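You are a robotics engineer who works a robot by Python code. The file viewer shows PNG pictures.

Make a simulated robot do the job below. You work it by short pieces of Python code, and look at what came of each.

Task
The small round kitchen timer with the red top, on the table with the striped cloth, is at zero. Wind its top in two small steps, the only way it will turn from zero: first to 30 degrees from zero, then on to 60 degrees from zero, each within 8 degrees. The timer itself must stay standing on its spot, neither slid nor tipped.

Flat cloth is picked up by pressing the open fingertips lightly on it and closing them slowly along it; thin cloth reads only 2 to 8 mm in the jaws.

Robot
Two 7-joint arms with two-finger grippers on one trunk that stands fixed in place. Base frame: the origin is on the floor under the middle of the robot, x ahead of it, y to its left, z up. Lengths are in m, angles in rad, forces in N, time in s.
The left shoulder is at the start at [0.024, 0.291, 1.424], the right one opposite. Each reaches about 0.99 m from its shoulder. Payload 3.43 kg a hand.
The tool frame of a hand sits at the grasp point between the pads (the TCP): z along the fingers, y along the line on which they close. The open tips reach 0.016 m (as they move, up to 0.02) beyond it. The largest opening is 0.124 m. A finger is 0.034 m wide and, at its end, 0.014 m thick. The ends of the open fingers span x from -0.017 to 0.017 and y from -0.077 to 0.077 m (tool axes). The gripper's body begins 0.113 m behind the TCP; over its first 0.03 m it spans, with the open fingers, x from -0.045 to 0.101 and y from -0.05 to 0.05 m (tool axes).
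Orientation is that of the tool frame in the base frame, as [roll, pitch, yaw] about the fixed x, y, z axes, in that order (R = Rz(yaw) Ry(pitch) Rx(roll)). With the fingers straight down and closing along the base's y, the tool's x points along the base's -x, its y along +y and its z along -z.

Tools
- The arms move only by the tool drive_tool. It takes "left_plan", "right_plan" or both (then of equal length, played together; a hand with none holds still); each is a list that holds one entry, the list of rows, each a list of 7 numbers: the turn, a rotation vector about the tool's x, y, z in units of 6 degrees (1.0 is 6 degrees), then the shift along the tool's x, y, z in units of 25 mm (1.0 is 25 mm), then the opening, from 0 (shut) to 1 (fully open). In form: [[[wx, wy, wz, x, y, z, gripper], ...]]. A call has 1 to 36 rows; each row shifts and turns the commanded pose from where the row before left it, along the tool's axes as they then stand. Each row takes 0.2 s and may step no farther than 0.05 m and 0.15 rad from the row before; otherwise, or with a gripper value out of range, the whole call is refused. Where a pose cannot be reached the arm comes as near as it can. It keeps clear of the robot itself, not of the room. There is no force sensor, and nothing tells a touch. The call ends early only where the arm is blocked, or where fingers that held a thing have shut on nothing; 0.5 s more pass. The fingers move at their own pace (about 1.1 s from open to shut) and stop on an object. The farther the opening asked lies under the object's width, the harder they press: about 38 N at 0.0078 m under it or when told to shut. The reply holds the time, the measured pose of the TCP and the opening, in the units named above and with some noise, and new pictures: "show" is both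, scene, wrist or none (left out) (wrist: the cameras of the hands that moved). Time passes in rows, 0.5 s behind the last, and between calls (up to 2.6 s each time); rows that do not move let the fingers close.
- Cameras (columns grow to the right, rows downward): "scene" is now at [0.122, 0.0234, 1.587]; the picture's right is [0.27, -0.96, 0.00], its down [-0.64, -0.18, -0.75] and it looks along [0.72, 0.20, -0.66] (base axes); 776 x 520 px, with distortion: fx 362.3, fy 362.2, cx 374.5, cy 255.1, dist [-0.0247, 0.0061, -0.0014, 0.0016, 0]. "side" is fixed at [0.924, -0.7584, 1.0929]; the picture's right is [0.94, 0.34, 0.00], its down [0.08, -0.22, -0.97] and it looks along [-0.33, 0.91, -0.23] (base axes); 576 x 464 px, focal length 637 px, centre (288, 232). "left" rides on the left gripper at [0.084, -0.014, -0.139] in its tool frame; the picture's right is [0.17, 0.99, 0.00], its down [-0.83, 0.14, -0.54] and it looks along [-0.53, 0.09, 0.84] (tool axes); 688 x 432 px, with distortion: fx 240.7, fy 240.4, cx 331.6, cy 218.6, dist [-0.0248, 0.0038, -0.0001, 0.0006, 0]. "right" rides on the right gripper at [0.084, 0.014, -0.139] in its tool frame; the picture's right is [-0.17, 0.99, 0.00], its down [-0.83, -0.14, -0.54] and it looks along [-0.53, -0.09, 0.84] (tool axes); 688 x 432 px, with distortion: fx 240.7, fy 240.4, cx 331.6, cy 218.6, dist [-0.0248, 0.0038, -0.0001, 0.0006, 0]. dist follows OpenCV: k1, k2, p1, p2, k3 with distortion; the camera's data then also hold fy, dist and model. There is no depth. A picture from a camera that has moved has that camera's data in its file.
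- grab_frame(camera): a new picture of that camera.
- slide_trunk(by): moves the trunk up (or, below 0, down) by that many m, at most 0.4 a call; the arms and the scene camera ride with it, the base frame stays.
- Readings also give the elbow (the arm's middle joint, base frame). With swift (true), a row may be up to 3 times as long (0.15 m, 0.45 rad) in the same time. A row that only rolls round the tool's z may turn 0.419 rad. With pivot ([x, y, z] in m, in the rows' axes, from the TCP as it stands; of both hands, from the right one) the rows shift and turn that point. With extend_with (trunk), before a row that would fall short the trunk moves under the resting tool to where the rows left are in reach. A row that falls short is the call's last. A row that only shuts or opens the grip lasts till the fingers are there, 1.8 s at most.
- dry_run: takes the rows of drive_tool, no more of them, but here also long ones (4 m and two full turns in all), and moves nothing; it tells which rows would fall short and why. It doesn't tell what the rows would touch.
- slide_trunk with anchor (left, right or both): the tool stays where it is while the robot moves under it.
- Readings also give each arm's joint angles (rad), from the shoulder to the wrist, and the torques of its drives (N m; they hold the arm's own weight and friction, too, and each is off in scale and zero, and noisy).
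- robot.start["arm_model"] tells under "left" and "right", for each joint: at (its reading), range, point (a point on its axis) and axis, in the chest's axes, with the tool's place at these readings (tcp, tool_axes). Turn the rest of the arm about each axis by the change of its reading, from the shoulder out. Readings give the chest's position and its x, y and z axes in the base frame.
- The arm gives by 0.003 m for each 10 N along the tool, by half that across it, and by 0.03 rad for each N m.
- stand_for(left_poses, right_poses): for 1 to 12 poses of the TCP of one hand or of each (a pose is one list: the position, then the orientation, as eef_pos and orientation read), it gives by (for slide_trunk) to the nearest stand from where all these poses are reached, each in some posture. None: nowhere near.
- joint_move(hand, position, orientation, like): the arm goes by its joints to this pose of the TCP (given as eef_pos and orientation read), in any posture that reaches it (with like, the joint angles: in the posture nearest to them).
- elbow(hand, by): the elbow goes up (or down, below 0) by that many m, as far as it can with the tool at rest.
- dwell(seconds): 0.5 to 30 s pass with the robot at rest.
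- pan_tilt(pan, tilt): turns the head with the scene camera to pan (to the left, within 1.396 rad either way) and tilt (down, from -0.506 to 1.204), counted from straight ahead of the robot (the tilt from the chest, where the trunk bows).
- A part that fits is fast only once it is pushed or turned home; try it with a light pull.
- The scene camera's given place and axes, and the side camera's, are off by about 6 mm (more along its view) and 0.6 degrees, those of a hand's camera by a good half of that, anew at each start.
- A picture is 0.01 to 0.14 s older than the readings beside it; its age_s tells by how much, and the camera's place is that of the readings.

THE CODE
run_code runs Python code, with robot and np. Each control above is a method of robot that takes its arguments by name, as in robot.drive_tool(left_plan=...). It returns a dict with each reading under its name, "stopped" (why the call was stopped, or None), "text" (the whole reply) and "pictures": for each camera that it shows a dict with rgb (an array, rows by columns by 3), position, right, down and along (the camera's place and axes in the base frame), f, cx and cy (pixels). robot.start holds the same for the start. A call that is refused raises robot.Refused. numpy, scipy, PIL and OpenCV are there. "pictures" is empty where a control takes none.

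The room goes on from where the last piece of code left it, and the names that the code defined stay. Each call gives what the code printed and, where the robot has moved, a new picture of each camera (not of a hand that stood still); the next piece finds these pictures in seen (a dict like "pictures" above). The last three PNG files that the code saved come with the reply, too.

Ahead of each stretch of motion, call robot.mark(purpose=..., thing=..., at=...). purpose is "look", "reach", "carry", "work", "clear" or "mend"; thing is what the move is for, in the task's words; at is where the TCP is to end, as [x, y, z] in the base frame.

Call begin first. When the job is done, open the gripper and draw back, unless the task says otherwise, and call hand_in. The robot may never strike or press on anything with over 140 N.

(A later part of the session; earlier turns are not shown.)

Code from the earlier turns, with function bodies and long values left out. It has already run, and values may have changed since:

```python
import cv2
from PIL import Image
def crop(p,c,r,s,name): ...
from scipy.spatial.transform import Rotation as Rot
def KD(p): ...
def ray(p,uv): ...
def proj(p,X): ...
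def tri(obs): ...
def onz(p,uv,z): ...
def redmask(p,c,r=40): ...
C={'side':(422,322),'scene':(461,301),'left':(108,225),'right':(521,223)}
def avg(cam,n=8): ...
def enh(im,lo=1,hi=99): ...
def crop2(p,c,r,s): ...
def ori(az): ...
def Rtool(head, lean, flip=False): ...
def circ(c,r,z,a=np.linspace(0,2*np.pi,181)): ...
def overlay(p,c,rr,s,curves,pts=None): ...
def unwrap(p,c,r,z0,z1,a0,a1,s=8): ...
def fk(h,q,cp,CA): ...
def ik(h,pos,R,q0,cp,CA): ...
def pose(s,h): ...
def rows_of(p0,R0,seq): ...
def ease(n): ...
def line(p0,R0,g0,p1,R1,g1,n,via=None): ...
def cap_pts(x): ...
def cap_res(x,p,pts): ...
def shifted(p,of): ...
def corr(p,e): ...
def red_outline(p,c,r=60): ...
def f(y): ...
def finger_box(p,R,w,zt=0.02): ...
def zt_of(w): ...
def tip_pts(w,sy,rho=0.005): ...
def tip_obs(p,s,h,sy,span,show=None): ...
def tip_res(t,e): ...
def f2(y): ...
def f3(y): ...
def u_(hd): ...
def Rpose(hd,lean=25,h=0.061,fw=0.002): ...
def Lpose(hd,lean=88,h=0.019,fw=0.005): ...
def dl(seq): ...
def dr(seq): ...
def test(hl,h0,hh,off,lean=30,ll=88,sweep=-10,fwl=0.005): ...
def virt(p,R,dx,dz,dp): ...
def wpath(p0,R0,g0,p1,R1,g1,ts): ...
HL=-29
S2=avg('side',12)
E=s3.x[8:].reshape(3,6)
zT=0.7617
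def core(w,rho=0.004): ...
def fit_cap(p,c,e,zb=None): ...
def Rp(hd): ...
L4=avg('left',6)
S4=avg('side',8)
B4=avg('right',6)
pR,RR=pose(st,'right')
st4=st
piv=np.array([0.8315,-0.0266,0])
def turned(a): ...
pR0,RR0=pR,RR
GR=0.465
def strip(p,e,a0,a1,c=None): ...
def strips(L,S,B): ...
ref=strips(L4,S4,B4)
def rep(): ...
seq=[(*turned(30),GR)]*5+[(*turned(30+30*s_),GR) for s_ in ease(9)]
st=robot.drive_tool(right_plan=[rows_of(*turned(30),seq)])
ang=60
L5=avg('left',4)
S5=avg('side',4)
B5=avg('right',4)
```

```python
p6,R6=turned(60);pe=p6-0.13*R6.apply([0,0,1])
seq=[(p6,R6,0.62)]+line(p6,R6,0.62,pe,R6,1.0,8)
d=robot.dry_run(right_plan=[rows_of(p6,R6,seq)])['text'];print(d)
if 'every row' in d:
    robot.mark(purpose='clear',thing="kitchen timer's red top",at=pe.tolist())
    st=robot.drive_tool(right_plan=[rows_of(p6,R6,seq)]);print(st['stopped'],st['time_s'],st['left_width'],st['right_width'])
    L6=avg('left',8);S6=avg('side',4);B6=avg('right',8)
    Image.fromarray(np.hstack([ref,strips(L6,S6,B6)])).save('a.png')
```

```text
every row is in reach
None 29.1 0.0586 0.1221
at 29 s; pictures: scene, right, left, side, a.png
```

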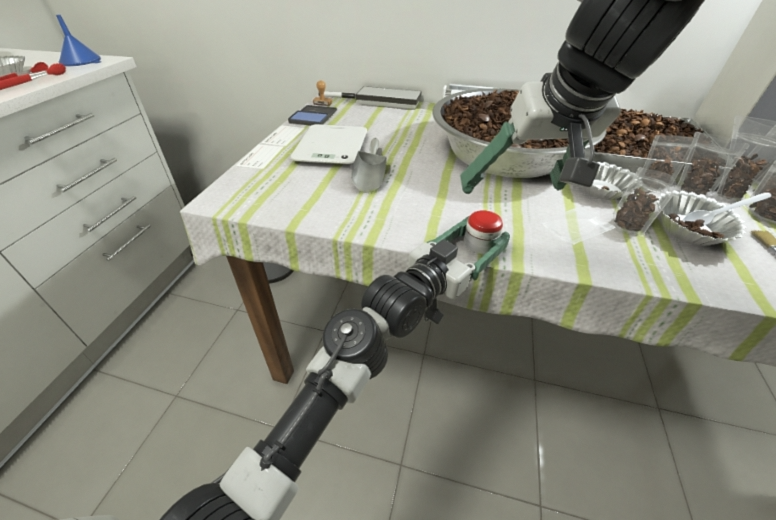

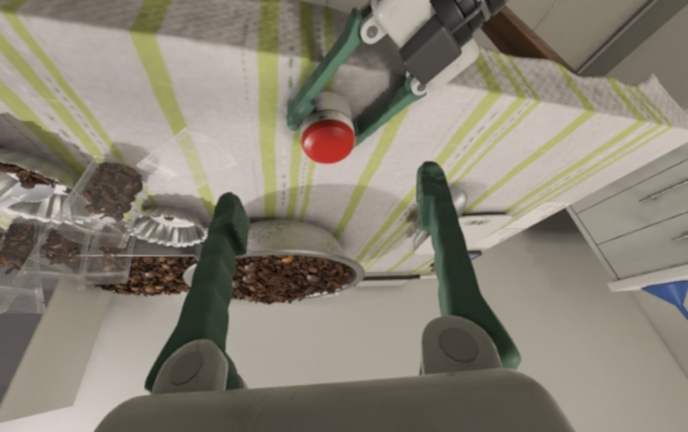

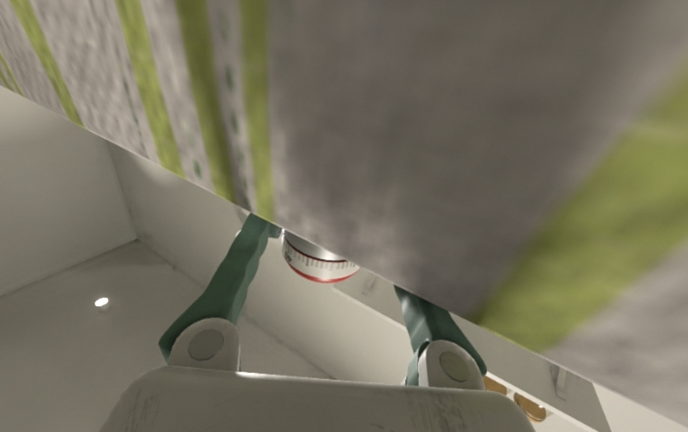

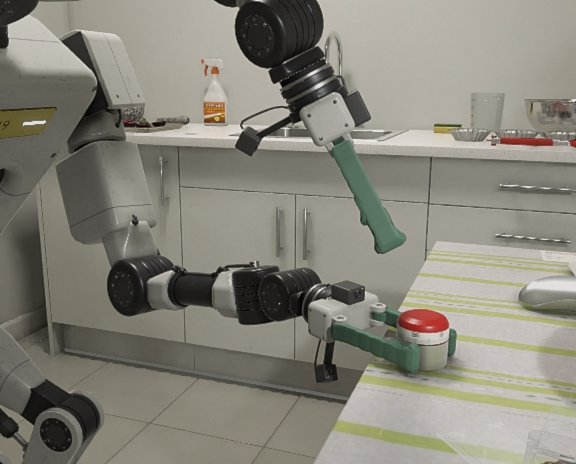

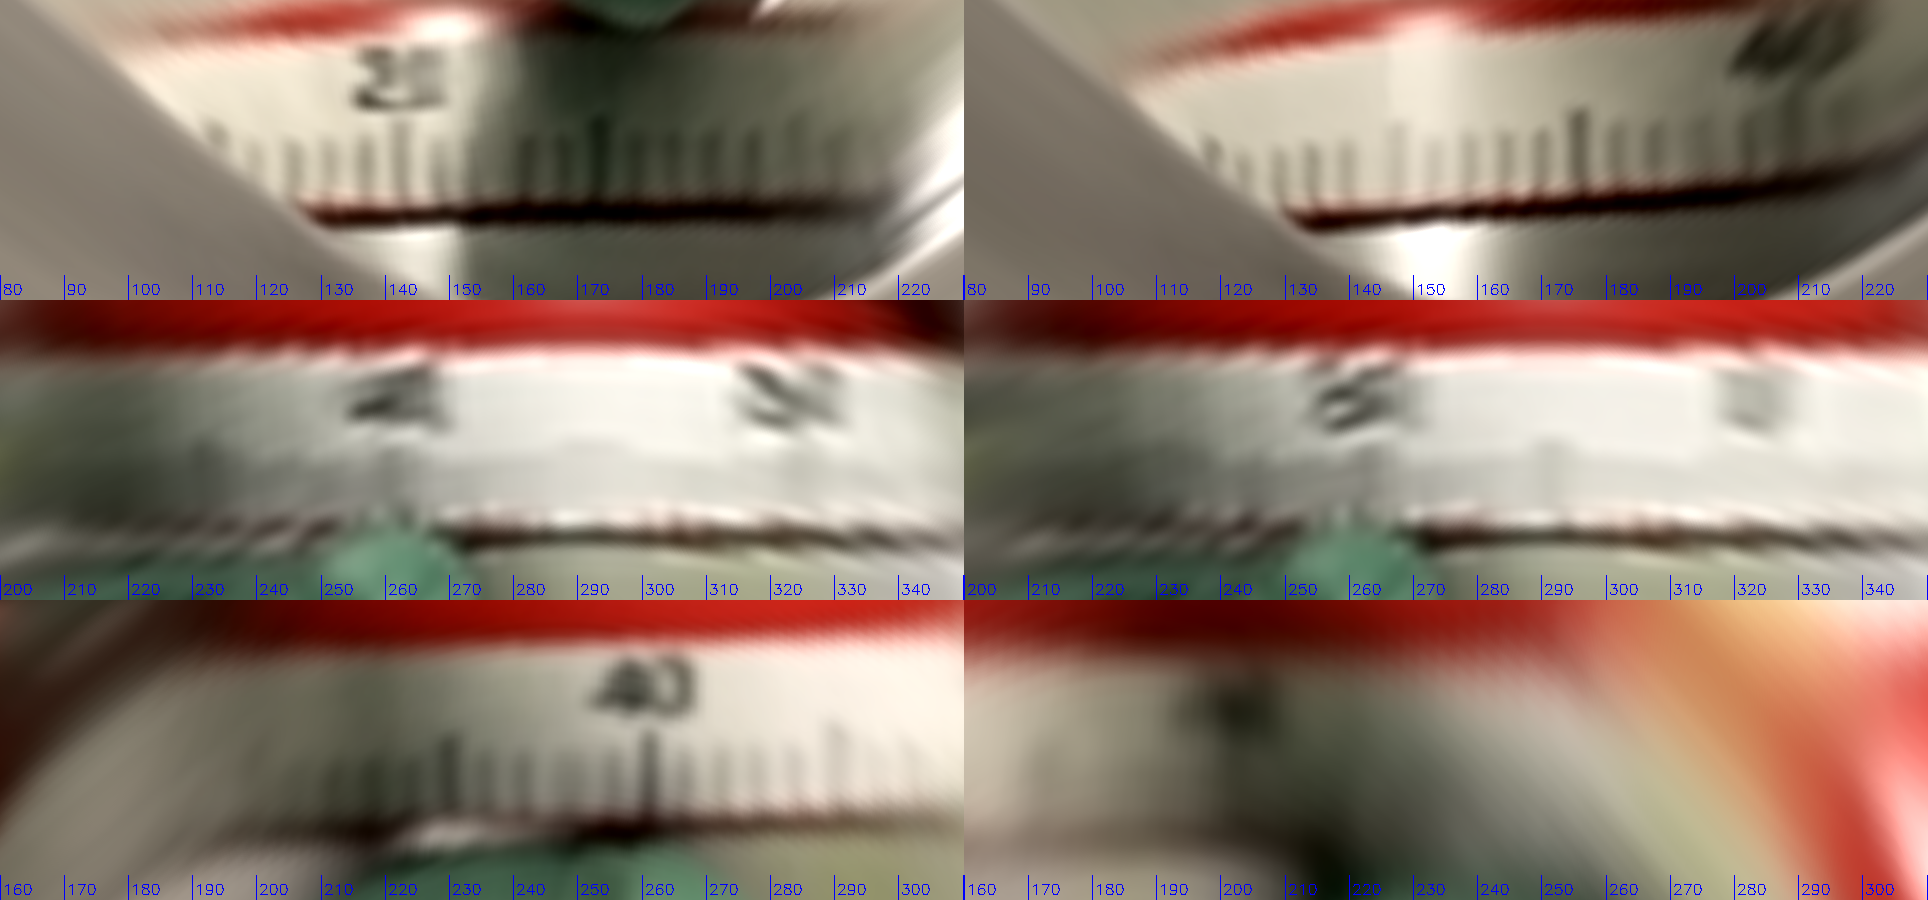

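```python
Lx=dict(L4);Lx['f32']=L6['f32']
Image.fromarray(np.vstack([strip(L4,E[1],80,230),strip(Lx,E[1],80,230)])).save('b.png')
pL,RL=pose(st,'left');pe=pL-0.125*u_(HL)+[0,0.02,0.035]
seq=[(pL,RL,0.7)]+line(pL,RL,0.7,pe,RL,1.0,9,via=pL-0.08*u_(HL)+[0,0,0.015])
d=robot.dry_run(left_plan=[rows_of(pL,RL,seq)])['text'];print(d)
if 'every row' in d:
    robot.mark(purpose='clear',thing="kitchen timer's base",at=pe.tolist())
    st=robot.drive_tool(left_plan=[rows_of(pL,RL,seq)]);print(st['stopped'],st['time_s'],st['left_width'],st['right_width'])
    S7=avg('side',8);L7=avg('left',4)
    print(red_outline(S2,C['side'],45).mean(0),red_outline(S7,C['side'],45).mean(0))
    uv=proj(L7,[0.831,-0.027,0.79])[0].round().astype(int)
    Image.fromarray(np.hstack([crop2(S2,(422,340),40,7),crop2(S7,(422,340),40,7),crop2(L7,uv,40,7)[::-1,::-1]])).save('a.png')
```

```text
every row is in reach
None 31.9 0.1228 0.1221
[422.5404848  321.07941503] [423.22409115 320.73729593]
at 32 s; pictures: scene, left, side, b.png, a.png
```

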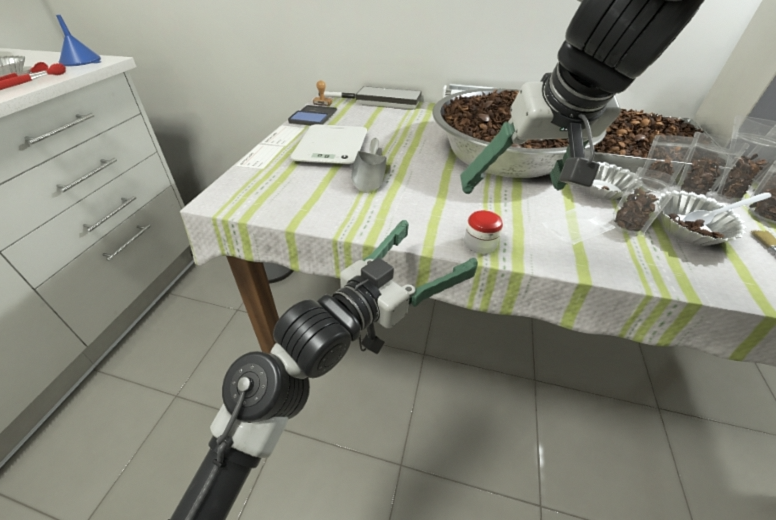

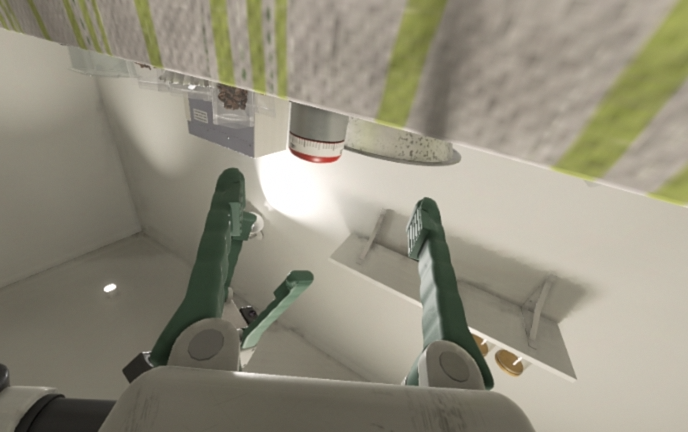

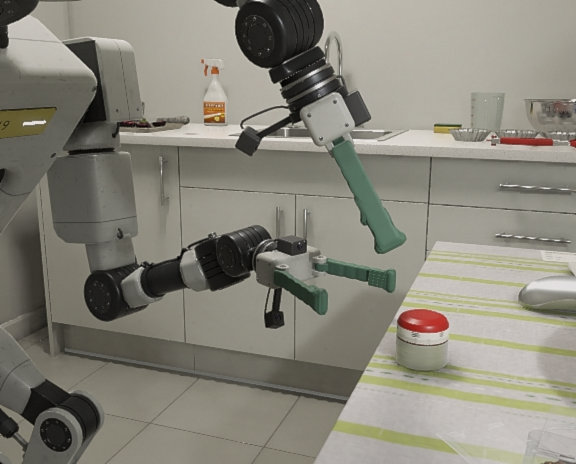

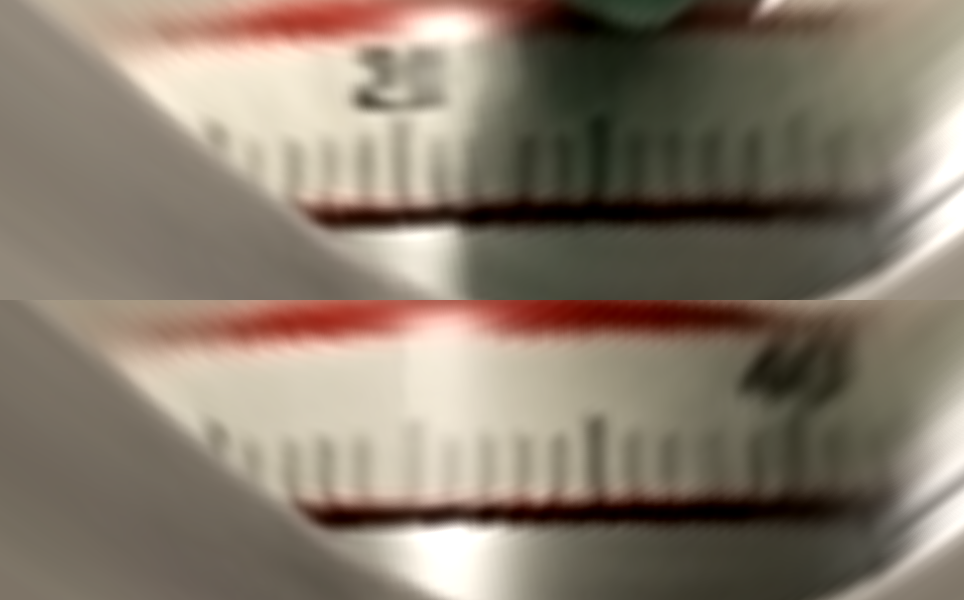

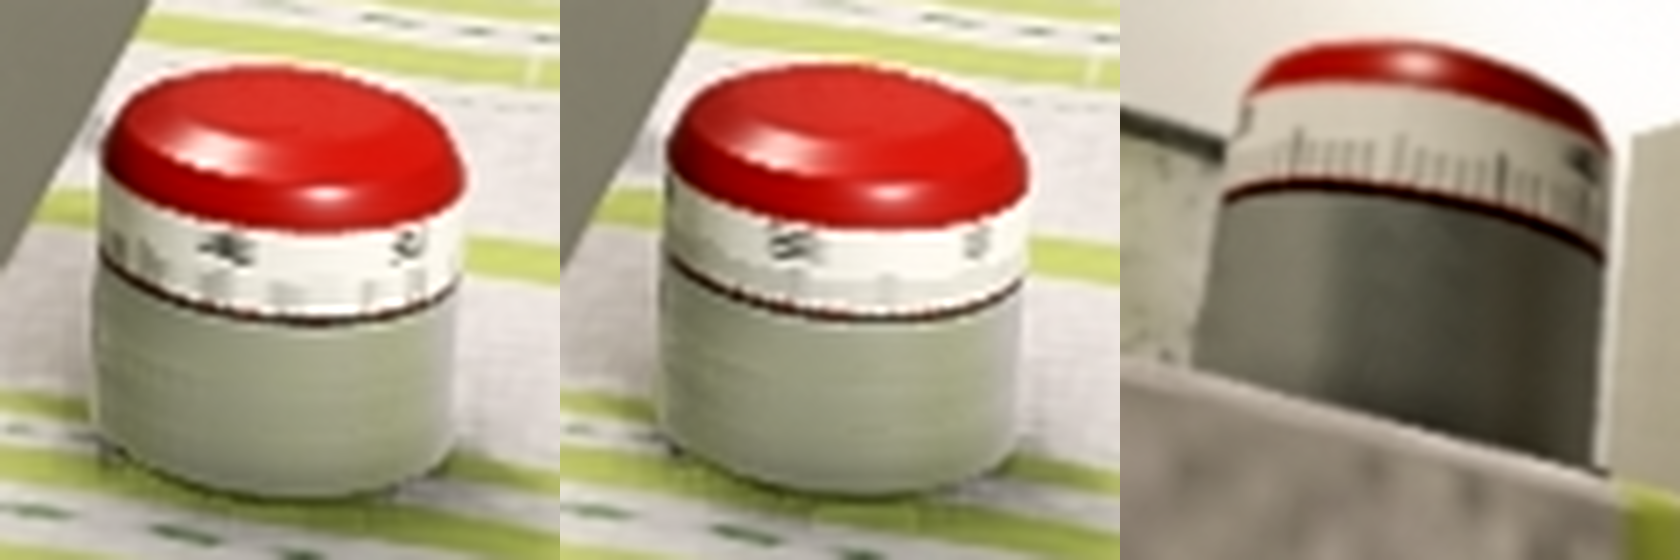

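Request:
hand_in()

```text
Handed in.
```

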